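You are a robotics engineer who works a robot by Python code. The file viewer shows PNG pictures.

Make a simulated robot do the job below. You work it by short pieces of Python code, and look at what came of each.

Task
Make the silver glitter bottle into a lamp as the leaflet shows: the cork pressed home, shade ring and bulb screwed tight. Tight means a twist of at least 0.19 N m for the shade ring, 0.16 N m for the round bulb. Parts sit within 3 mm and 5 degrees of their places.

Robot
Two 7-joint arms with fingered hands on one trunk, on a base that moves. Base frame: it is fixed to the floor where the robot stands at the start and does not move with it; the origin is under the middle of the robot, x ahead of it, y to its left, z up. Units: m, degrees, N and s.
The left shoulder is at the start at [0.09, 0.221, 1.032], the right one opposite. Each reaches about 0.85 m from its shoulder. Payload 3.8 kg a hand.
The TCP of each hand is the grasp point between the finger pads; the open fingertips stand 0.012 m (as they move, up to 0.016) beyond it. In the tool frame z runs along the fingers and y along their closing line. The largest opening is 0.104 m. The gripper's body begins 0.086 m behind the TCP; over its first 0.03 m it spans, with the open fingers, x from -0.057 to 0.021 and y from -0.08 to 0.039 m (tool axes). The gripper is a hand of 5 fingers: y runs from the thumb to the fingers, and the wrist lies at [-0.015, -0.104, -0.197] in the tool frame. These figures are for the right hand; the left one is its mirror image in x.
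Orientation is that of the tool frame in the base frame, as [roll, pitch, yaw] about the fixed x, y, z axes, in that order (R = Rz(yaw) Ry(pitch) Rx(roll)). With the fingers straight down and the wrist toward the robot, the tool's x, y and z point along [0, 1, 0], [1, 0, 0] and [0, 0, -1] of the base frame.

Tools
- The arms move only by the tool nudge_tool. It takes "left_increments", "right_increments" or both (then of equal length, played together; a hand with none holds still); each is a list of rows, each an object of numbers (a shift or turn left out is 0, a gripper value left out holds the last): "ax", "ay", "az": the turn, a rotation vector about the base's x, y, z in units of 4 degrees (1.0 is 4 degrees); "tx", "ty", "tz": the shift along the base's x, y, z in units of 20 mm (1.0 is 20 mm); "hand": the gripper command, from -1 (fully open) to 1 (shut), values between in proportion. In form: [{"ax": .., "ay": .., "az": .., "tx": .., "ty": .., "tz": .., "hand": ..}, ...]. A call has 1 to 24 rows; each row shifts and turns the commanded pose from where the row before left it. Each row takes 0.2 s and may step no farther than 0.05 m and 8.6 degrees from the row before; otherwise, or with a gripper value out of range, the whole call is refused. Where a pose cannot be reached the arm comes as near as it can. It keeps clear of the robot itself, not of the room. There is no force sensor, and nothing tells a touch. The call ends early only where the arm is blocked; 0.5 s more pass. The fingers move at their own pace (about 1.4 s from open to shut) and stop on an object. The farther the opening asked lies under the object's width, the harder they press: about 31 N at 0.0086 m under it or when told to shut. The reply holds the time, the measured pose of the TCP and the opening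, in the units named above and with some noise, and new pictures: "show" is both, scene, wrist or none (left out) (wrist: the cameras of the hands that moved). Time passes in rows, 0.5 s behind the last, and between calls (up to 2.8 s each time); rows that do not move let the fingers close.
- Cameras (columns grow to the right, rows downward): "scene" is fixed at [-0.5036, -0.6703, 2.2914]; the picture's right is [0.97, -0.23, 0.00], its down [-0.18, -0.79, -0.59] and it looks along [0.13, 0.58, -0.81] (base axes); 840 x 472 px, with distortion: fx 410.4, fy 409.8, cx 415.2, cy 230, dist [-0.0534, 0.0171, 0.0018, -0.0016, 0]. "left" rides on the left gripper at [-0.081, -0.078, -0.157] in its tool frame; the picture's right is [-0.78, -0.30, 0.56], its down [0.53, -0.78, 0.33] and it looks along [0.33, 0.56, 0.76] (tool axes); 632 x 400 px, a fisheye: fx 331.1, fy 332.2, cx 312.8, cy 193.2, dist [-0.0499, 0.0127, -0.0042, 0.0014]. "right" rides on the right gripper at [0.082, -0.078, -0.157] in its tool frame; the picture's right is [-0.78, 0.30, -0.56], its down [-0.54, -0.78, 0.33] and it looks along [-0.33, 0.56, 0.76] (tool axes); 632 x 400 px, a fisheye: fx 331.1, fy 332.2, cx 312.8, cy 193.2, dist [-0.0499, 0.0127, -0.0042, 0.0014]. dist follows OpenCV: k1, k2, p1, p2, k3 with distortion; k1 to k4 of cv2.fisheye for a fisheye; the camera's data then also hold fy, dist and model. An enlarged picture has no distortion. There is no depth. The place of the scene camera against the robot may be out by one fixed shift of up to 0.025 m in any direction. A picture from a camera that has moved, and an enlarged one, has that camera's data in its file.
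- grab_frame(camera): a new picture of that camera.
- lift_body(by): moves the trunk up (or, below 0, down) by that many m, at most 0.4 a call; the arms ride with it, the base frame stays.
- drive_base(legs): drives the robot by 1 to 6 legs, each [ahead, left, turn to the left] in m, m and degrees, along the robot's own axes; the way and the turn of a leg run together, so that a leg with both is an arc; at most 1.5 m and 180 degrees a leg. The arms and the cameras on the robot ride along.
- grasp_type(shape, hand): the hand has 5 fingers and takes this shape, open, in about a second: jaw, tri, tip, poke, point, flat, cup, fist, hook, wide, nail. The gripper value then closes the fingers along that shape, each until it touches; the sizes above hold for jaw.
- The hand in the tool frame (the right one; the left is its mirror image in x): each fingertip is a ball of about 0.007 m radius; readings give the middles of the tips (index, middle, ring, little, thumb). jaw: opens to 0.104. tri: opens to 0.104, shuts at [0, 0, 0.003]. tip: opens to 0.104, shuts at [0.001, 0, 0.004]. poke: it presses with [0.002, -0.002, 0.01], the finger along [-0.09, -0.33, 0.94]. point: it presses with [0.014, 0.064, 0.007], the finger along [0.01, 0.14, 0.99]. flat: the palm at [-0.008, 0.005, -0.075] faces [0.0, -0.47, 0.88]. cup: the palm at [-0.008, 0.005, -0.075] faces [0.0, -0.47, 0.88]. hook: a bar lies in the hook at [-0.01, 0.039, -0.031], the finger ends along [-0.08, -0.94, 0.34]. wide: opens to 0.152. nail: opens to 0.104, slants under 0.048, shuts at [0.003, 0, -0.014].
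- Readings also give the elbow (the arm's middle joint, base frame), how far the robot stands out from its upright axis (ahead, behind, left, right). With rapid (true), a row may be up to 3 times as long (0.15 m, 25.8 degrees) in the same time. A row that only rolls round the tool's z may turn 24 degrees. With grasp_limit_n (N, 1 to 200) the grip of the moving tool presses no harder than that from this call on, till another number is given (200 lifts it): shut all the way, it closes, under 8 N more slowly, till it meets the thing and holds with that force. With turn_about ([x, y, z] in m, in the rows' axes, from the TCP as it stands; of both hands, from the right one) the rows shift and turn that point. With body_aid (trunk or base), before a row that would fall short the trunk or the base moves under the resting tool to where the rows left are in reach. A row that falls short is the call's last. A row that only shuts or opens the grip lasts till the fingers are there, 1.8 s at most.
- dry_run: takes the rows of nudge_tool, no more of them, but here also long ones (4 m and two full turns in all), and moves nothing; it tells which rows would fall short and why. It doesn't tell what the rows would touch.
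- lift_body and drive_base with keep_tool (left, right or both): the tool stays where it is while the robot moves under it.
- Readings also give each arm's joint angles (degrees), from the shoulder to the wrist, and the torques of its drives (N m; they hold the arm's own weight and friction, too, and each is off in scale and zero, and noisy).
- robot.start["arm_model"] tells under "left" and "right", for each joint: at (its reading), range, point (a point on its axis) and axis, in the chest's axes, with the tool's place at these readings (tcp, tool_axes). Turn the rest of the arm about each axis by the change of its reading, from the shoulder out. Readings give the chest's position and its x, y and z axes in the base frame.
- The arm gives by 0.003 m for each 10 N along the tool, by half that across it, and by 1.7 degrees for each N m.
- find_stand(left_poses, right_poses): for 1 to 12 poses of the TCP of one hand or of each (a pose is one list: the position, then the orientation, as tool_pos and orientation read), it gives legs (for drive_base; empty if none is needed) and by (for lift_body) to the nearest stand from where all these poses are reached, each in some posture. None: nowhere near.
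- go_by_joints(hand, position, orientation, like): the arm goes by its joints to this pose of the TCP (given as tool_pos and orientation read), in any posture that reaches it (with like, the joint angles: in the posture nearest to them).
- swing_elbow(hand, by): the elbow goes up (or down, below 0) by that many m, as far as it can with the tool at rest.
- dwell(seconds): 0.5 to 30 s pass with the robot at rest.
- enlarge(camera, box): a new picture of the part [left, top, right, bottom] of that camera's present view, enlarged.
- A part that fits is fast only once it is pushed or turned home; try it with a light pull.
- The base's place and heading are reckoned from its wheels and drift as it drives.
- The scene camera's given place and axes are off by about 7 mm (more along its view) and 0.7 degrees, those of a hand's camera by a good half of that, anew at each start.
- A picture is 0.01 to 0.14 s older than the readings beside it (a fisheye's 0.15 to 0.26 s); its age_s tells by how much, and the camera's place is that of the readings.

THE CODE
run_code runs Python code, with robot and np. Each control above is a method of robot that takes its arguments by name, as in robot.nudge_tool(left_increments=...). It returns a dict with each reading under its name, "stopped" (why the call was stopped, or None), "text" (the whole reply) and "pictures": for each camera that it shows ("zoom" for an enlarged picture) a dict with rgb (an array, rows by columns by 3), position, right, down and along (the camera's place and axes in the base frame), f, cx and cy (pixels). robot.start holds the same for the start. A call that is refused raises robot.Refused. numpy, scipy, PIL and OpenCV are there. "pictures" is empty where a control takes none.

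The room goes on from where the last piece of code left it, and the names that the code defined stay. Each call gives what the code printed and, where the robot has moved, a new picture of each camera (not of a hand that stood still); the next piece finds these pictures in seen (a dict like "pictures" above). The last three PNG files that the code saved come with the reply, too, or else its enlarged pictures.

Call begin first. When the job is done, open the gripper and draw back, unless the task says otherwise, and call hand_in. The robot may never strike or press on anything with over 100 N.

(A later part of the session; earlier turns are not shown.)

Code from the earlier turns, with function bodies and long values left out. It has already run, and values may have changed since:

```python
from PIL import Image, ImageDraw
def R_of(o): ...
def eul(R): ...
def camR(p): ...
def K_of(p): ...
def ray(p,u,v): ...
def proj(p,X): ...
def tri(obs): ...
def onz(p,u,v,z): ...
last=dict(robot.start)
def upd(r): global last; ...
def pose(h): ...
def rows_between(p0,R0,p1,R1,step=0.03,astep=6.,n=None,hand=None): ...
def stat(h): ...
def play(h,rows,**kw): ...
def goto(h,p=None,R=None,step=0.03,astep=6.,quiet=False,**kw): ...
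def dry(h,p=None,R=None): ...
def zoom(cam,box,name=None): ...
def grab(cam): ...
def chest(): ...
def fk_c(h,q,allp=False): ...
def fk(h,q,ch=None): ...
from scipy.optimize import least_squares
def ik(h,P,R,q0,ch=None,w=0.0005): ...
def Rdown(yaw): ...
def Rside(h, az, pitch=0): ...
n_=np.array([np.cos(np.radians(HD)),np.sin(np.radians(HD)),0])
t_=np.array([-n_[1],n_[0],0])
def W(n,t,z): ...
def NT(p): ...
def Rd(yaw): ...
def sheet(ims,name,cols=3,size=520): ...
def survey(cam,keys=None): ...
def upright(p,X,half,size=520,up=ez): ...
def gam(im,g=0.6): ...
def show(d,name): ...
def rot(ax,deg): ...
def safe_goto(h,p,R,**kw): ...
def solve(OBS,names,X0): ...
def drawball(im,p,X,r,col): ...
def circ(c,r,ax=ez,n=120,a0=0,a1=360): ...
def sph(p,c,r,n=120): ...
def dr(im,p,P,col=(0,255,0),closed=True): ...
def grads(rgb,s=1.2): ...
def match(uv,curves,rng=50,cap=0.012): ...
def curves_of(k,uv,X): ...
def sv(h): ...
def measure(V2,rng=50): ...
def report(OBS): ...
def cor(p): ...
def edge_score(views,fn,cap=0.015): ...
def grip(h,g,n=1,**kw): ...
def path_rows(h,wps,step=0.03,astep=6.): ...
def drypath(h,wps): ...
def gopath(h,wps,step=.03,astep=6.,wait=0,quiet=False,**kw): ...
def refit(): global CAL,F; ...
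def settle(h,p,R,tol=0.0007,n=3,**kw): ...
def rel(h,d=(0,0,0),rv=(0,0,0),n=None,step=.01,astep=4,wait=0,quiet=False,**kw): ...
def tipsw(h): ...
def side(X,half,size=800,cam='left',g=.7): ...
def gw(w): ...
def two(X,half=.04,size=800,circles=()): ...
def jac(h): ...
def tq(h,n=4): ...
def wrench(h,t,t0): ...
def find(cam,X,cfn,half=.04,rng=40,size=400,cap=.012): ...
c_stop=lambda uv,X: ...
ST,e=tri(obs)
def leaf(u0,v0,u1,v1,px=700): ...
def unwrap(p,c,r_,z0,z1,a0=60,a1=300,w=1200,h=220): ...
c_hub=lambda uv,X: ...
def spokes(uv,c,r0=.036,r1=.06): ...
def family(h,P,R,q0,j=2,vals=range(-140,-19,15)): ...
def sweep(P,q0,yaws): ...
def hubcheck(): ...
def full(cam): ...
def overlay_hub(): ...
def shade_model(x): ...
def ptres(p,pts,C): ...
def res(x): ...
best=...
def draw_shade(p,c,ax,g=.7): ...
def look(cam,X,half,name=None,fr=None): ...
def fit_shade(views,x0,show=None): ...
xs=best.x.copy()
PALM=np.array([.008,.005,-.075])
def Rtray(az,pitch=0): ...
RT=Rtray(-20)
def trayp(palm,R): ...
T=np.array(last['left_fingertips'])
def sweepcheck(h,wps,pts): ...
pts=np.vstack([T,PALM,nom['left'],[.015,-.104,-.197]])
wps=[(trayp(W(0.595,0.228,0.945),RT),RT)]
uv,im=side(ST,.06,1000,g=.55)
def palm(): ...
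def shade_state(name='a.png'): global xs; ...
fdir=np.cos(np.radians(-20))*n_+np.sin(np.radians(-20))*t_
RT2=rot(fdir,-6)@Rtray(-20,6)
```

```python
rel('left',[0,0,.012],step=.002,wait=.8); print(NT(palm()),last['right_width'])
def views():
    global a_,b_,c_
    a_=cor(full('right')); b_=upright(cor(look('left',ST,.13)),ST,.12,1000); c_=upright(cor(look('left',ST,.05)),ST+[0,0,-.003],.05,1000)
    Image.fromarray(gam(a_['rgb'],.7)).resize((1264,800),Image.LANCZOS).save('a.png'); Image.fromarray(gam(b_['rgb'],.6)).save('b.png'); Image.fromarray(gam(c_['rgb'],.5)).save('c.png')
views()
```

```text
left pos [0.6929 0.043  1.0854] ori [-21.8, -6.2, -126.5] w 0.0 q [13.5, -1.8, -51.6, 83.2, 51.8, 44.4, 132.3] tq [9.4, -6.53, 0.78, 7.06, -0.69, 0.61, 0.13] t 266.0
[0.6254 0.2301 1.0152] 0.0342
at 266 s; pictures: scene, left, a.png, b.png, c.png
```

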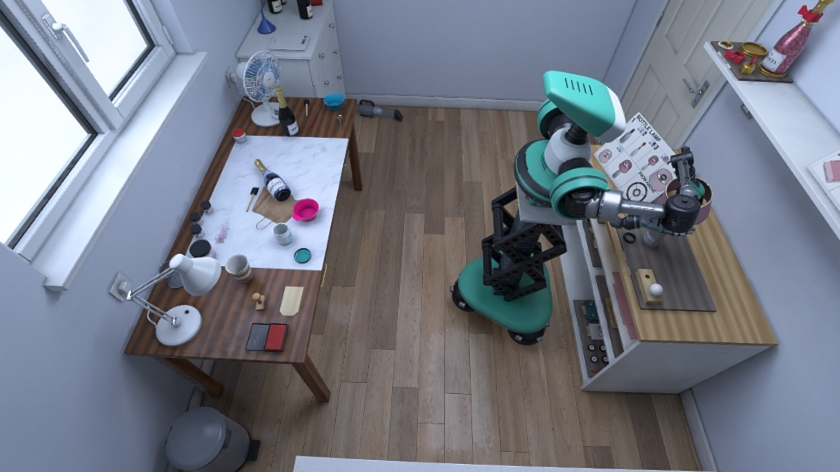

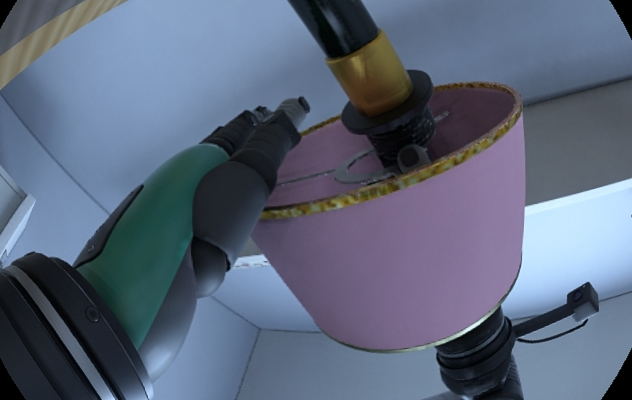

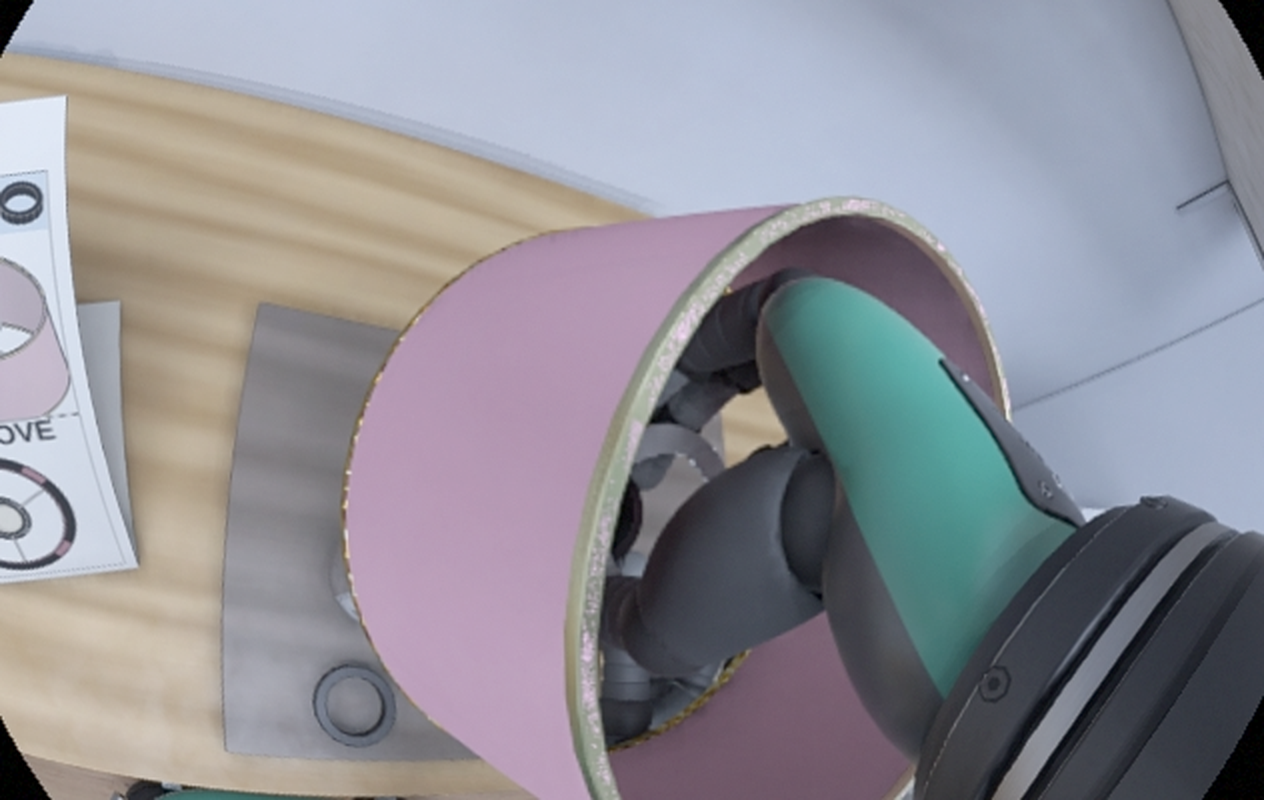

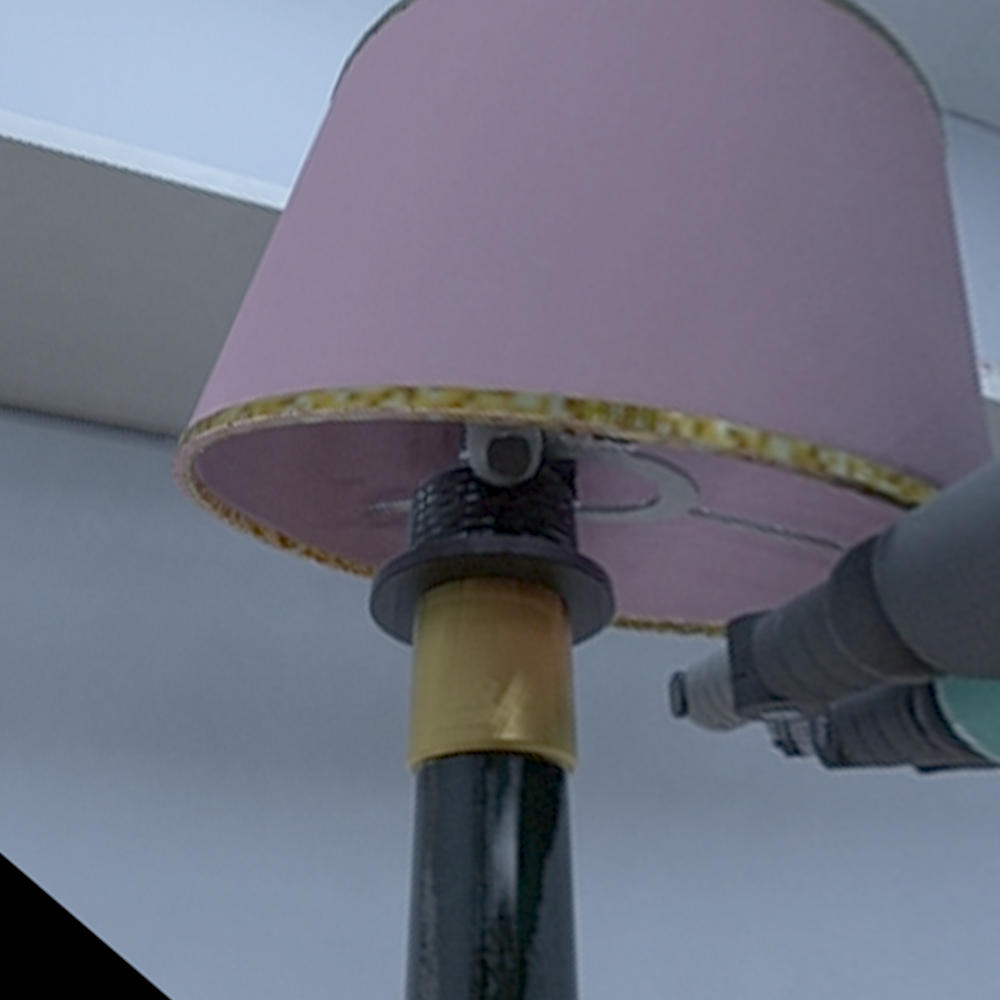

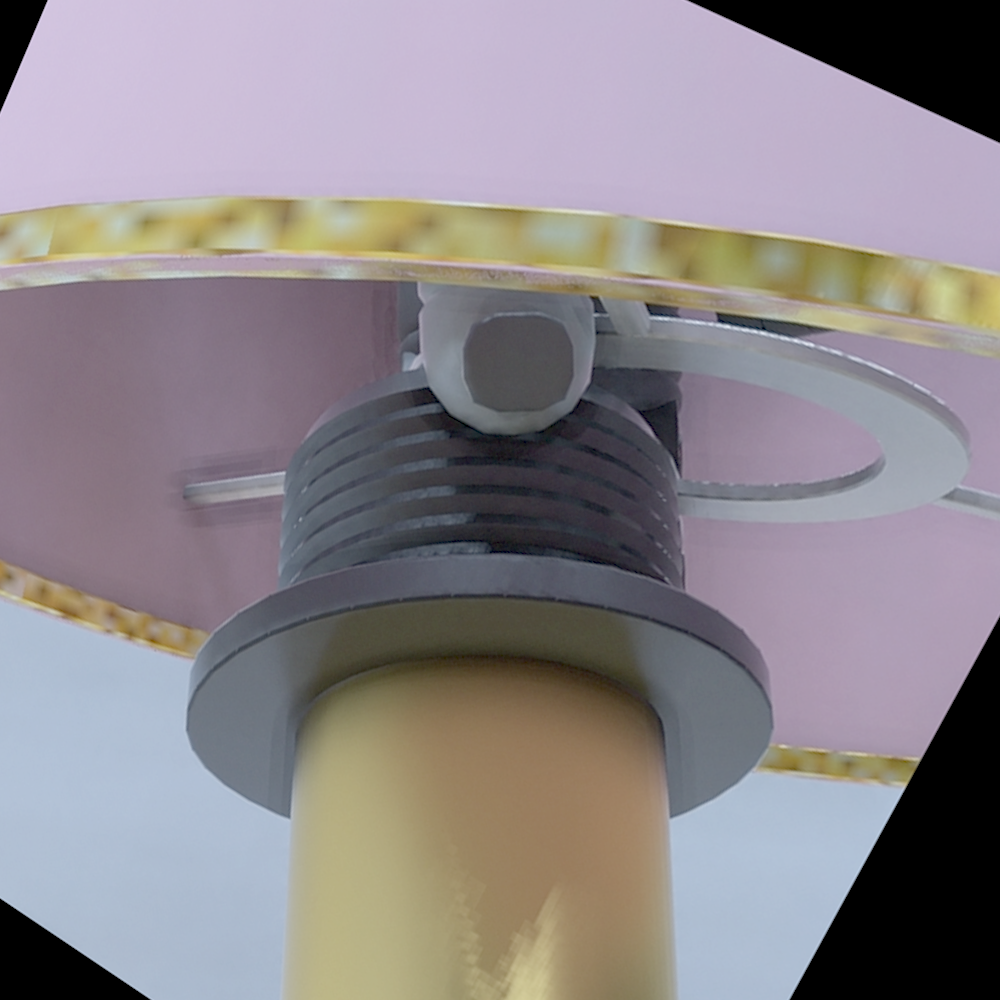

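```python
def manfit(items,x0):
    def res(x):
        c,ax=shade_model(x); out=[]
        for p,kind,pts_,w in items:
            dz,r_={'top':(.0755,.0755),'bot':(-.0205,.0885),'ho':(-.001,.0286),'hi':(-.001,.0199)}[kind]
            q=proj(p,circ(c+ax*dz,r_,ax,720)); a=q; b=np.roll(q,-1,0)
            for u in pts_:
                u=np.array(u,float); d=b-a; s=np.clip(((u-a)*d).sum(1)/((d*d).sum(1)+1e-9),0,1); out.append(w*np.min(np.linalg.norm(a+d*s[:,None]-u,axis=1)))
        return np.array(out)
    s=least_squares(res,x0,x_scale=[.01,.01,.01,.1,.1],loss='soft_l1'); c,ax=shade_model(s.x)
    print('cost',round(s.cost,1),'hub-ST',NT(c-ST),'axis',NT(ax),'tilt',round(np.degrees(np.arccos(ax[2])),1),'toward',round(np.degrees(np.arctan2(ax@t_,ax@n_))%360))
    rim=circ(c-ax*.022,.089,ax,72); az=np.degrees(np.arctan2((rim-c)@t_,(rim-c)@n_))%360
    print('rim z',{a:round(float(rim[np.argmin(abs(az-a)),2]),4) for a in(160,190,220,250,280,340,70)})
    return s.x
h2=lambda L:[(u/2,v/2) for u,v in L]
xs=manfit([(a_,'top',h2([(600,795),(585,720),(582,620),(603,500),(640,400),(690,315),(760,235),(830,207),(900,220),(960,280),(997,370)]),.5),
 (a_,'bot',h2([(530,238),(460,280),(405,335),(365,410),(345,500),(355,600),(625,743),(690,712),(740,665)]),1),
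 (b_,'bot',[(182,470),(230,417),(330,402),(450,400),(600,415),(750,445),(900,485),(230,520),(300,550),(360,568),(630,622),(710,630)],.2),
 (b_,'top',[(337,90),(365,42),(410,2),(840,2),(890,40),(938,105)],.2),
 (c_,'ho',[(660,322),(800,343),(920,390),(968,445),(940,492),(860,518),(760,521),(690,515)],.1),
 (c_,'hi',[(620,367),(720,375),(820,402),(878,440),(870,478),(790,498),(690,498)],.1)],best.x*[1,1,1,.6,.6])
sheet([draw_shade(p,*shade_model(xs)) for p in(a_,b_,c_)],'a.png',3,620)
print(np.array([NT(t) for t in tipsw('left')])); print(np.array([NT(t-ST) for t in tipsw('right')]))
```

```text
cost 25.5 hub-ST [-0.0049 -0.0176  0.0075] axis [-0.3221 -0.0641  0.9445] tilt 19.2 toward 191
rim z {160: 1.0258, 190: 1.0229, 220: 1.0255, 250: 1.0351, 280: 1.0492, 340: 1.0773, 70: 1.067}
[[0.7301 0.2138 1.0258]
 [0.7322 0.1898 1.0294]
 [0.716  0.1719 1.0313]
 [0.6836 0.1601 1.0307]
 [0.6983 0.2557 1.0168]]
[[ 0.024  -0.0027 -0.0036]
 [ 0.0136 -0.0177 -0.0011]
 [-0.0136 -0.0234  0.0665]
 [-0.0199 -0.0339  0.0705]
 [-0.0227  0.0063 -0.0031]]
at 266 s; pictures: a.png
```

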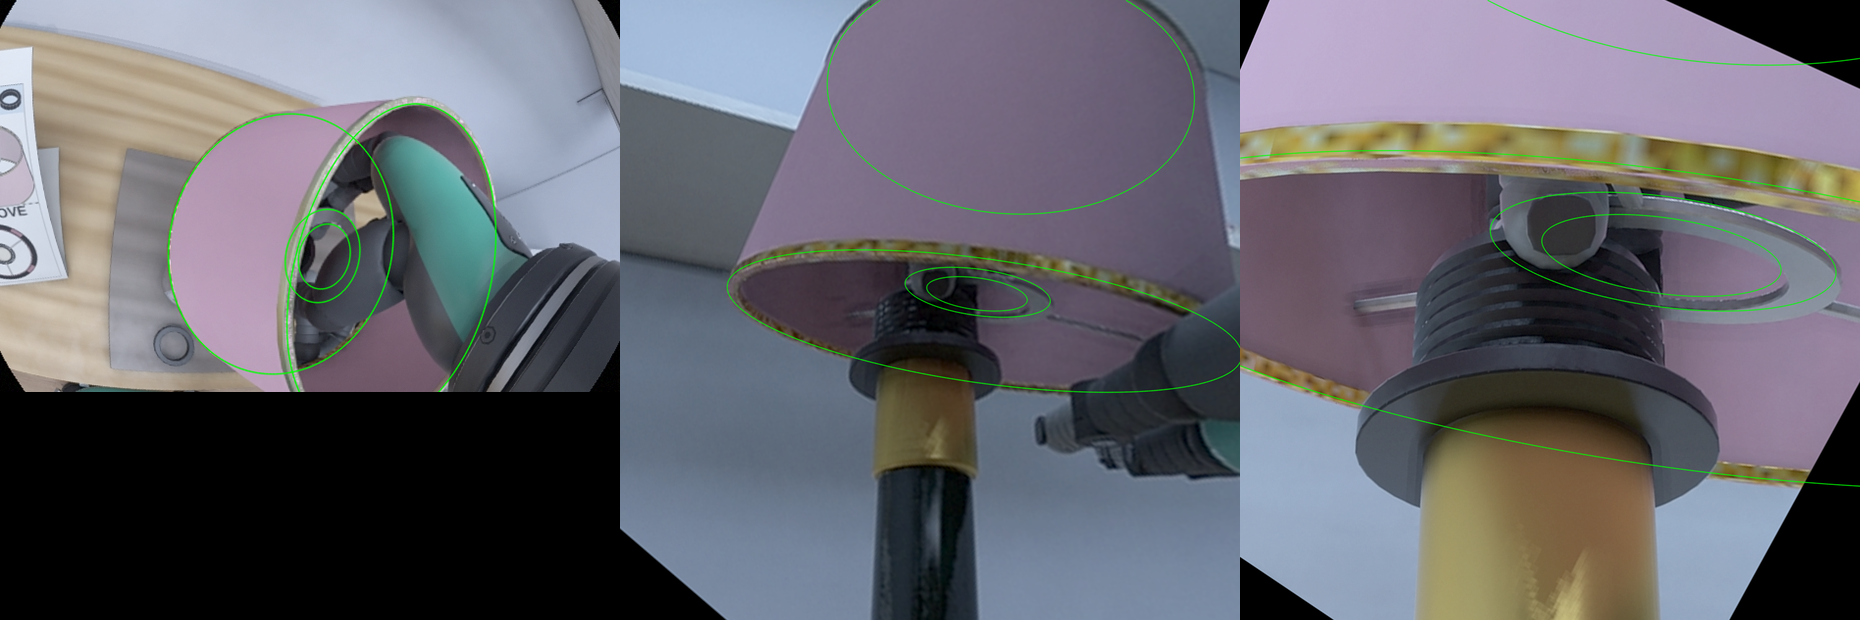

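```python
rel('left',[0,0,.006],step=.002,wait=.5); print(NT(palm()))
for w_ in(.036,.040):
    grip('right',gw(w_),n=2); upd(robot.dwell(seconds=.8)); stat('right')
views()
```

```text
left pos [0.6911 0.043  1.0937] ori [-21.7, -6.1, -126.6] w 0.0 q [12.9, -1.8, -51.2, 84.8, 52.1, 43.3, 131.1] tq [9.59, -6.73, 0.89, 7.07, -0.63, 0.66, 0.08] t 267.4
[0.6238 0.2297 1.0234]
right pos [0.7615 0.0865 1.0636] ori [-179.5, -0.1, 51.1] w 0.0371 q [106.7, 22.9, -103.8, 96.9, 65.2, -84.7, 99.0] tq [12.07, 0.24, 8.26, -0.72, -0.62, -0.09, 0.04] t 269.1
right pos [0.7616 0.0865 1.0635] ori [-179.5, -0.1, 51.1] w 0.0398 q [106.7, 22.9, -103.8, 96.9, 65.2, -84.7, 99.0] tq [12.52, -0.06, 8.44, -0.89, -0.61, -0.12, 0.0] t 270.6
at 271 s; pictures: scene, right, left, a.png, b.png, c.png
```

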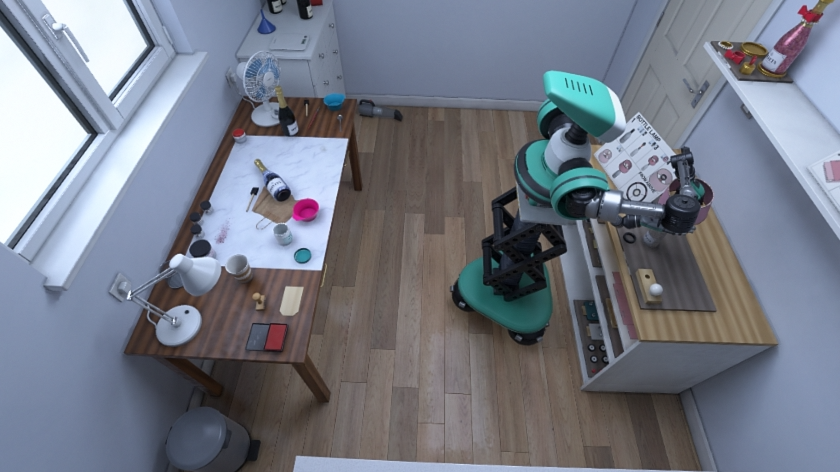

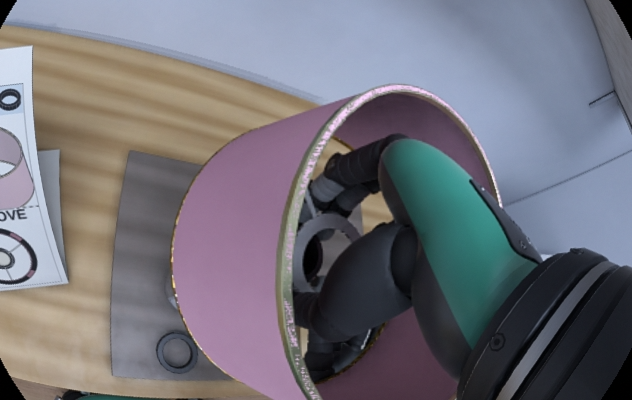

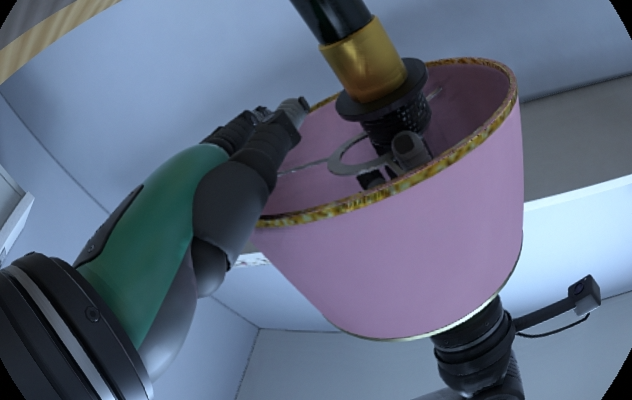

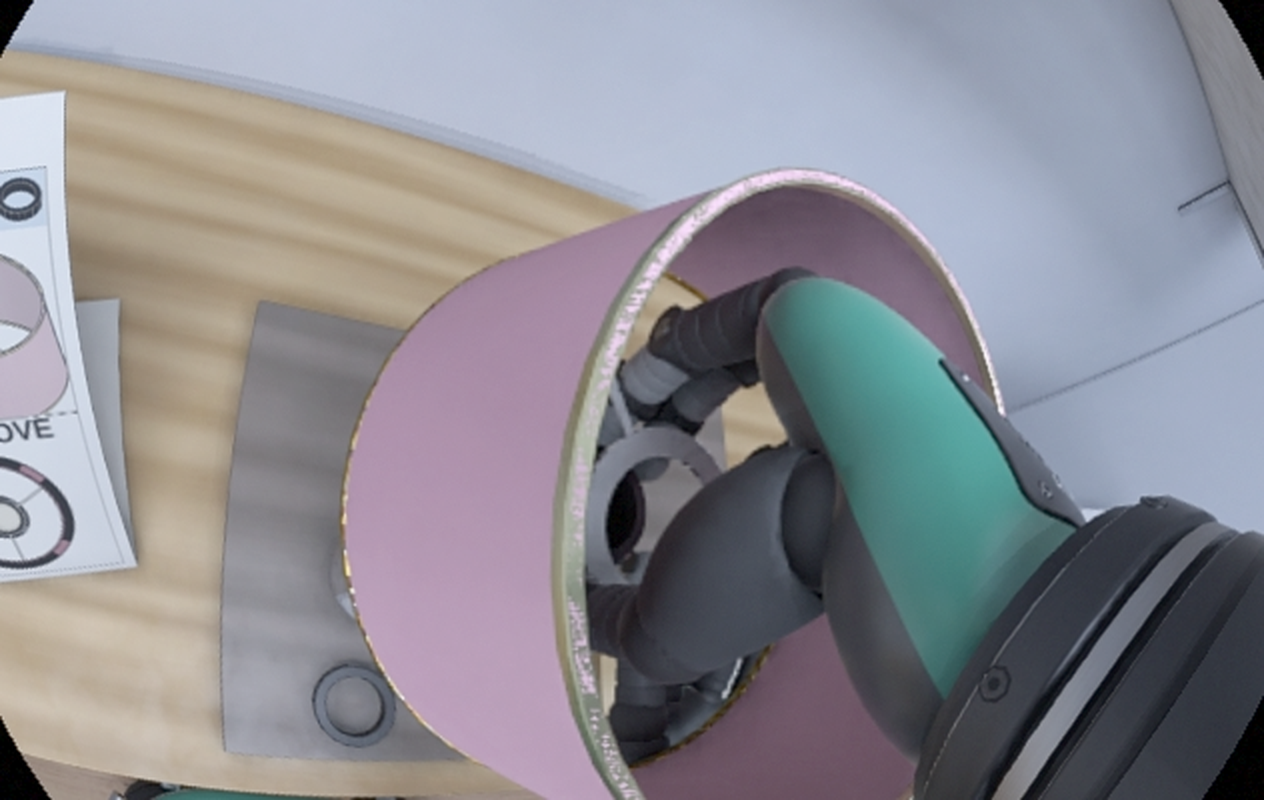

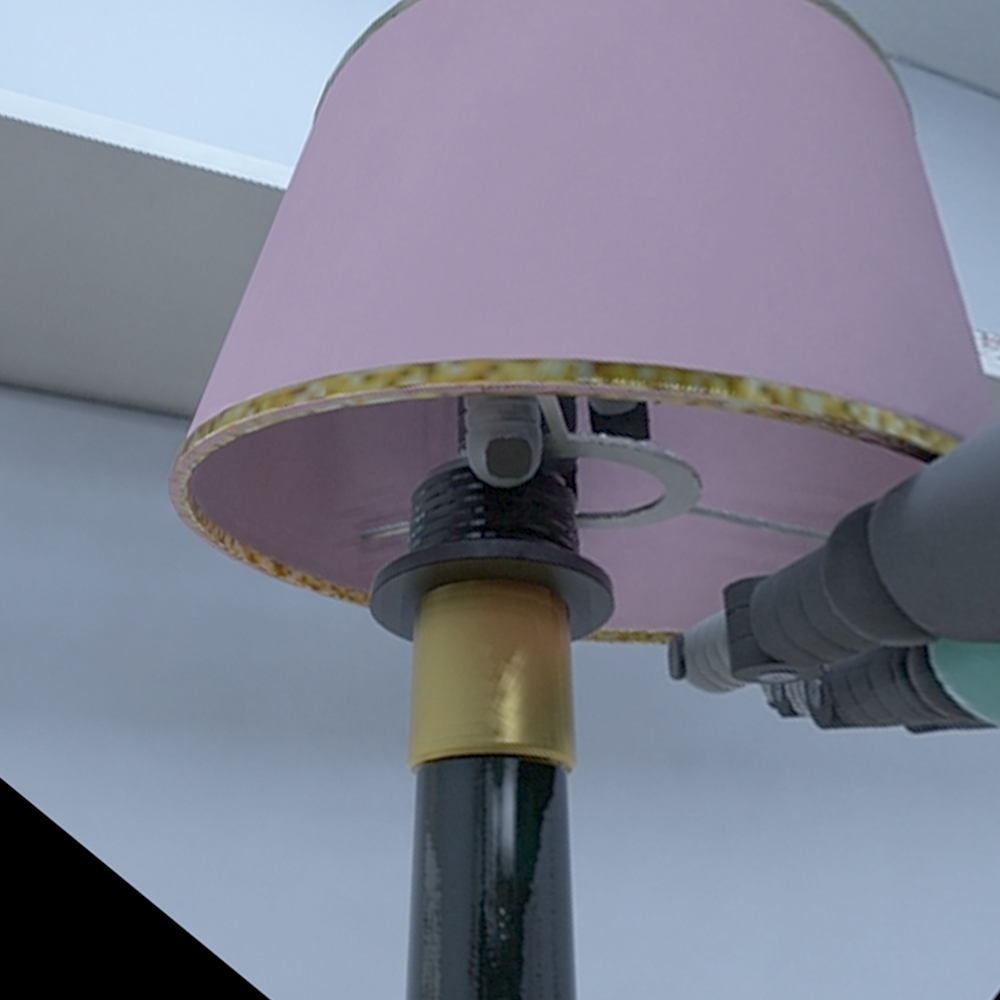

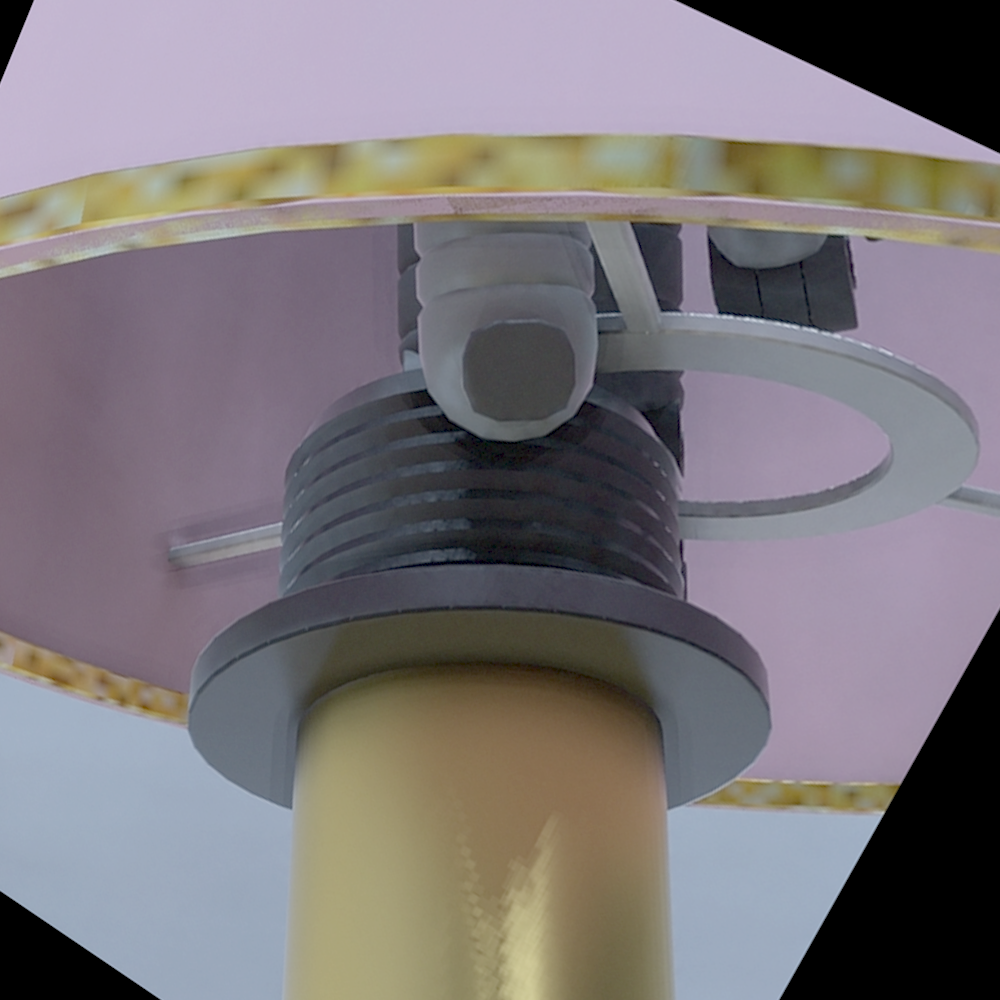

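```python
for w_ in(.044,.048,.052):
    grip('right',gw(w_),n=2); upd(robot.dwell(seconds=.6)); print(last['right_width'])
views()
```

```text
0.0423
0.0475
0.0513
at 275 s; pictures: scene, right, a.png, b.png, c.png
```

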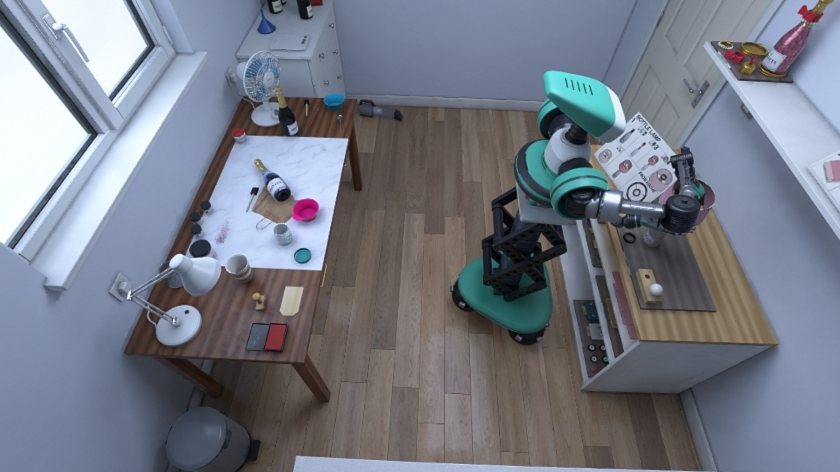

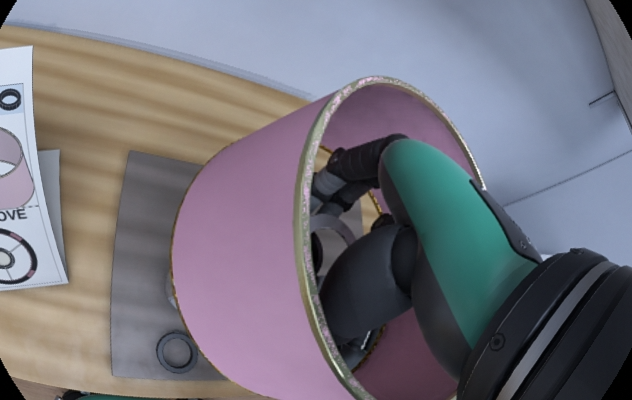

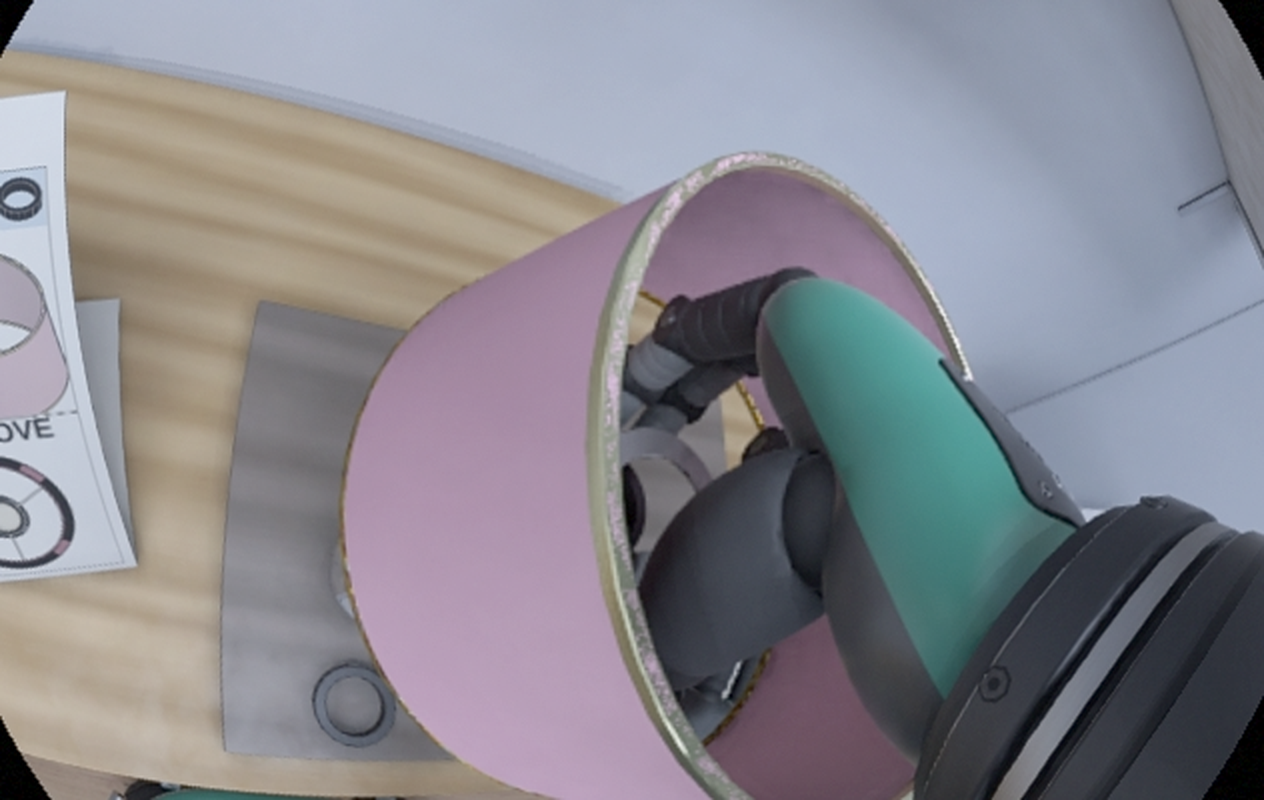

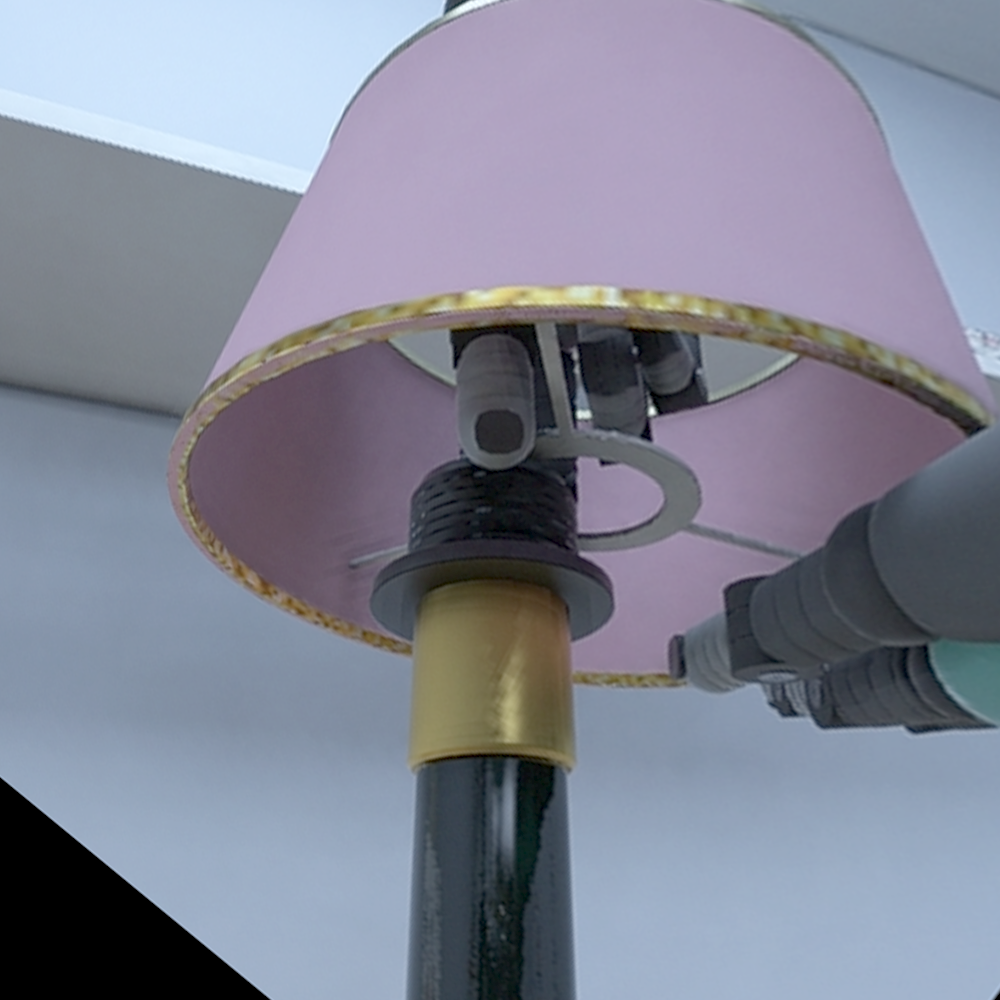

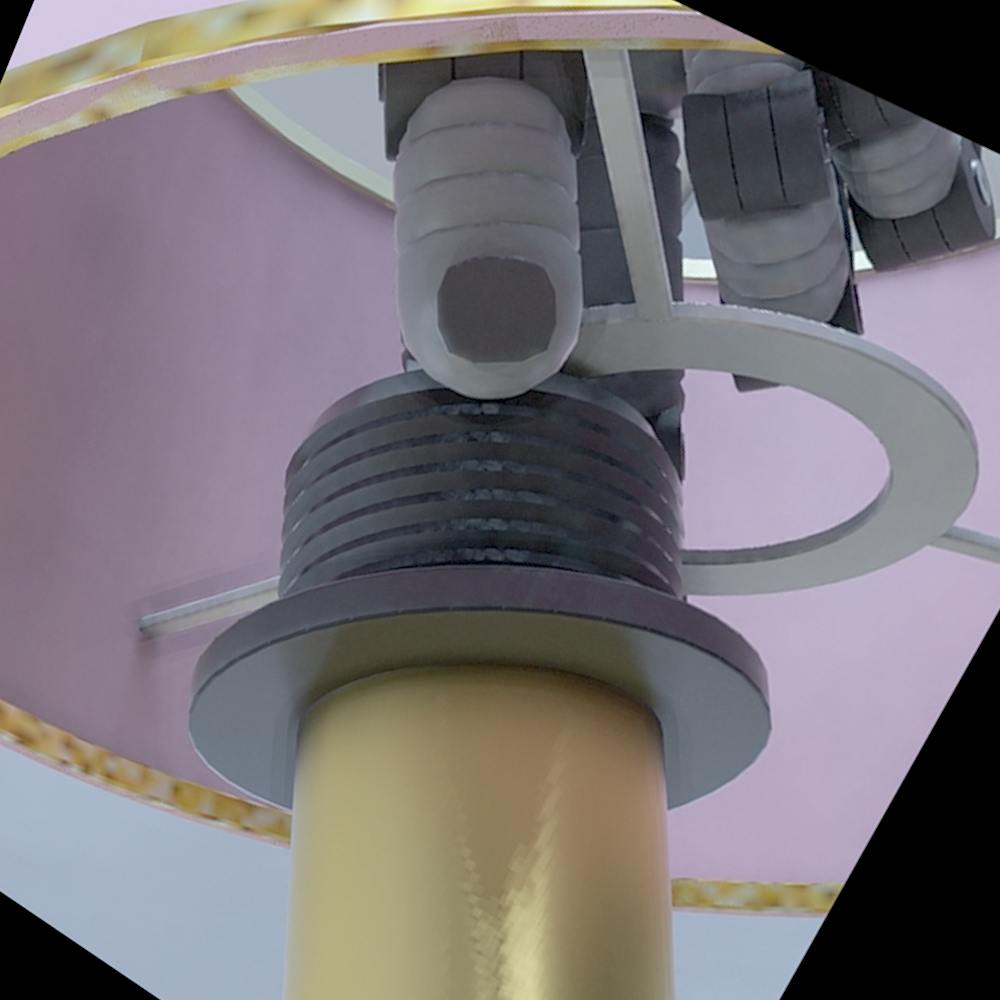

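```python
xs=manfit([(a_,'top',h2([(735,795),(690,745),(640,650),(610,540),(603,430),(617,310),(655,215),(710,168),(760,159),(830,183),(900,250),(962,360)]),.5),
 (a_,'bot',h2([(450,297),(400,345),(362,420),(343,520),(355,610),(400,700),(650,297),(750,400),(762,670),(715,735)]),1),
 (b_,'bot',[(180,480),(215,405),(300,345),(420,310),(560,298),(700,307),(850,345),(970,410),(215,555),(300,610),(400,645),(600,680),(670,680)],.2),
 (b_,'top',[(335,135),(380,70),(450,22),(520,0),(730,2),(820,48),(880,135),(420,360),(790,358),(720,400)],.2),
 (c_,'ho',[(700,312),(820,330),(920,375),(975,450),(945,520),(860,567),(760,590),(690,594)],.1),
 (c_,'hi',[(620,372),(700,368),(800,390),(870,430),(888,480),(850,522),(770,553),(690,563)],.1)],np.r_[xs[:3]-[0,0,.005],0,-.1])
sheet([draw_shade(p,*shade_model(xs)) for p in(a_,b_,c_)],'a.png',3,620)
print(np.array([NT(t) for t in tipsw('left')])); print(np.array([NT(t-ST) for t in tipsw('right')]))
```

```text
cost 21.2 hub-ST [-0.0044 -0.0182  0.0029] axis [-0.0659 -0.0794  0.9947] tilt 5.9 toward 230
rim z {160: 1.0434, 190: 1.0395, 220: 1.0374, 250: 1.0378, 280: 1.0406, 340: 1.0496, 70: 1.0551}
[[0.7287 0.2129 1.0346]
 [0.7304 0.1887 1.0377]
 [0.7145 0.171  1.04  ]
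 [0.6821 0.1593 1.0395]
 [0.6969 0.2549 1.0259]]
[[ 0.032  -0.0065 -0.0066]
 [ 0.0257 -0.0213 -0.0062]
 [-0.0174 -0.0216  0.0541]
 [-0.0229 -0.0319  0.0603]
 [-0.033   0.0114 -0.0038]]
at 275 s; pictures: a.png
```

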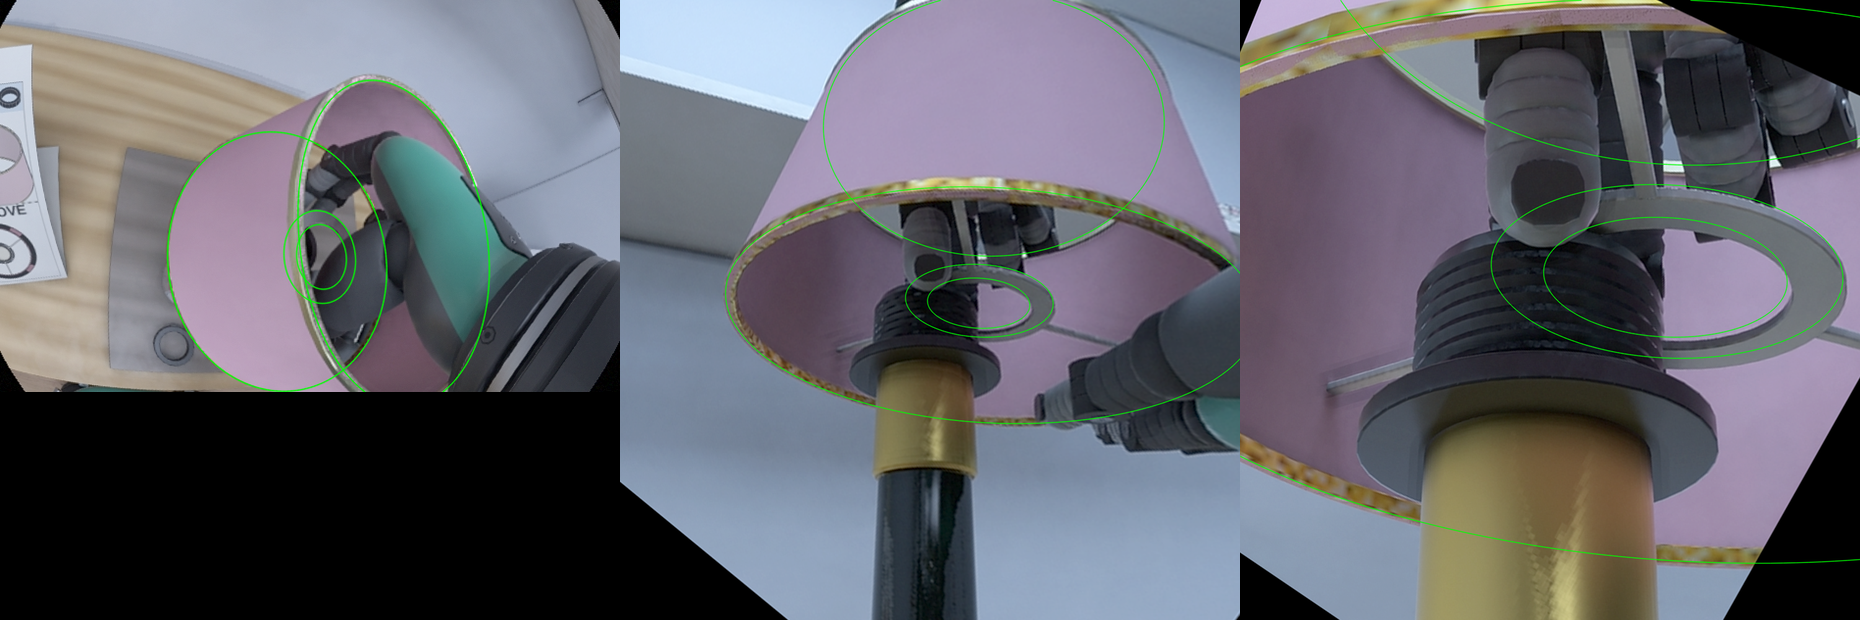

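```python
rel('left',[0,0,.007],step=.002,wait=.5); print(NT(palm()))
grip('right',gw(.060),n=2); grip('right',gw(.068),n=2)
c,ax=shade_model(xs); tp,tR=pose('right')
tgt=np.r_[c[:2]+NT(ax)[0]*0,1.080]
rel('right',[0,0,.016],step=.004)
rel('right',np.r_[c[:2]-tp[:2],0]*.9,step=.003,wait=.8)
views()
```

```text
left pos [0.6926 0.0423 1.1007] ori [-22.0, -6.1, -126.6] w 0.0 q [14.4, -0.8, -52.7, 85.9, 56.0, 43.7, 128.5] tq [9.87, -7.13, 1.44, 6.79, -0.67, 0.53, 0.14] t 276.6
[0.6251 0.2296 1.0305]
right pos [0.7633 0.0851 1.0787] ori [-179.6, -0.1, 51.1] w 0.0687 q [107.6, 23.1, -102.6, 96.6, 66.3, -85.7, 97.8] tq [12.53, -0.03, 8.36, -1.35, -0.59, -0.21, -0.04] t 279.3
right pos [0.7568 0.0718 1.0777] ori [-179.5, -0.1, 51.1] w 0.0689 q [107.7, 25.9, -102.7, 99.0, 65.8, -85.5, 97.4] tq [12.14, -0.49, 8.48, -0.97, -0.63, -0.14, -0.05] t 281.6
at 282 s; pictures: scene, right, left, a.png, b.png, c.png
```

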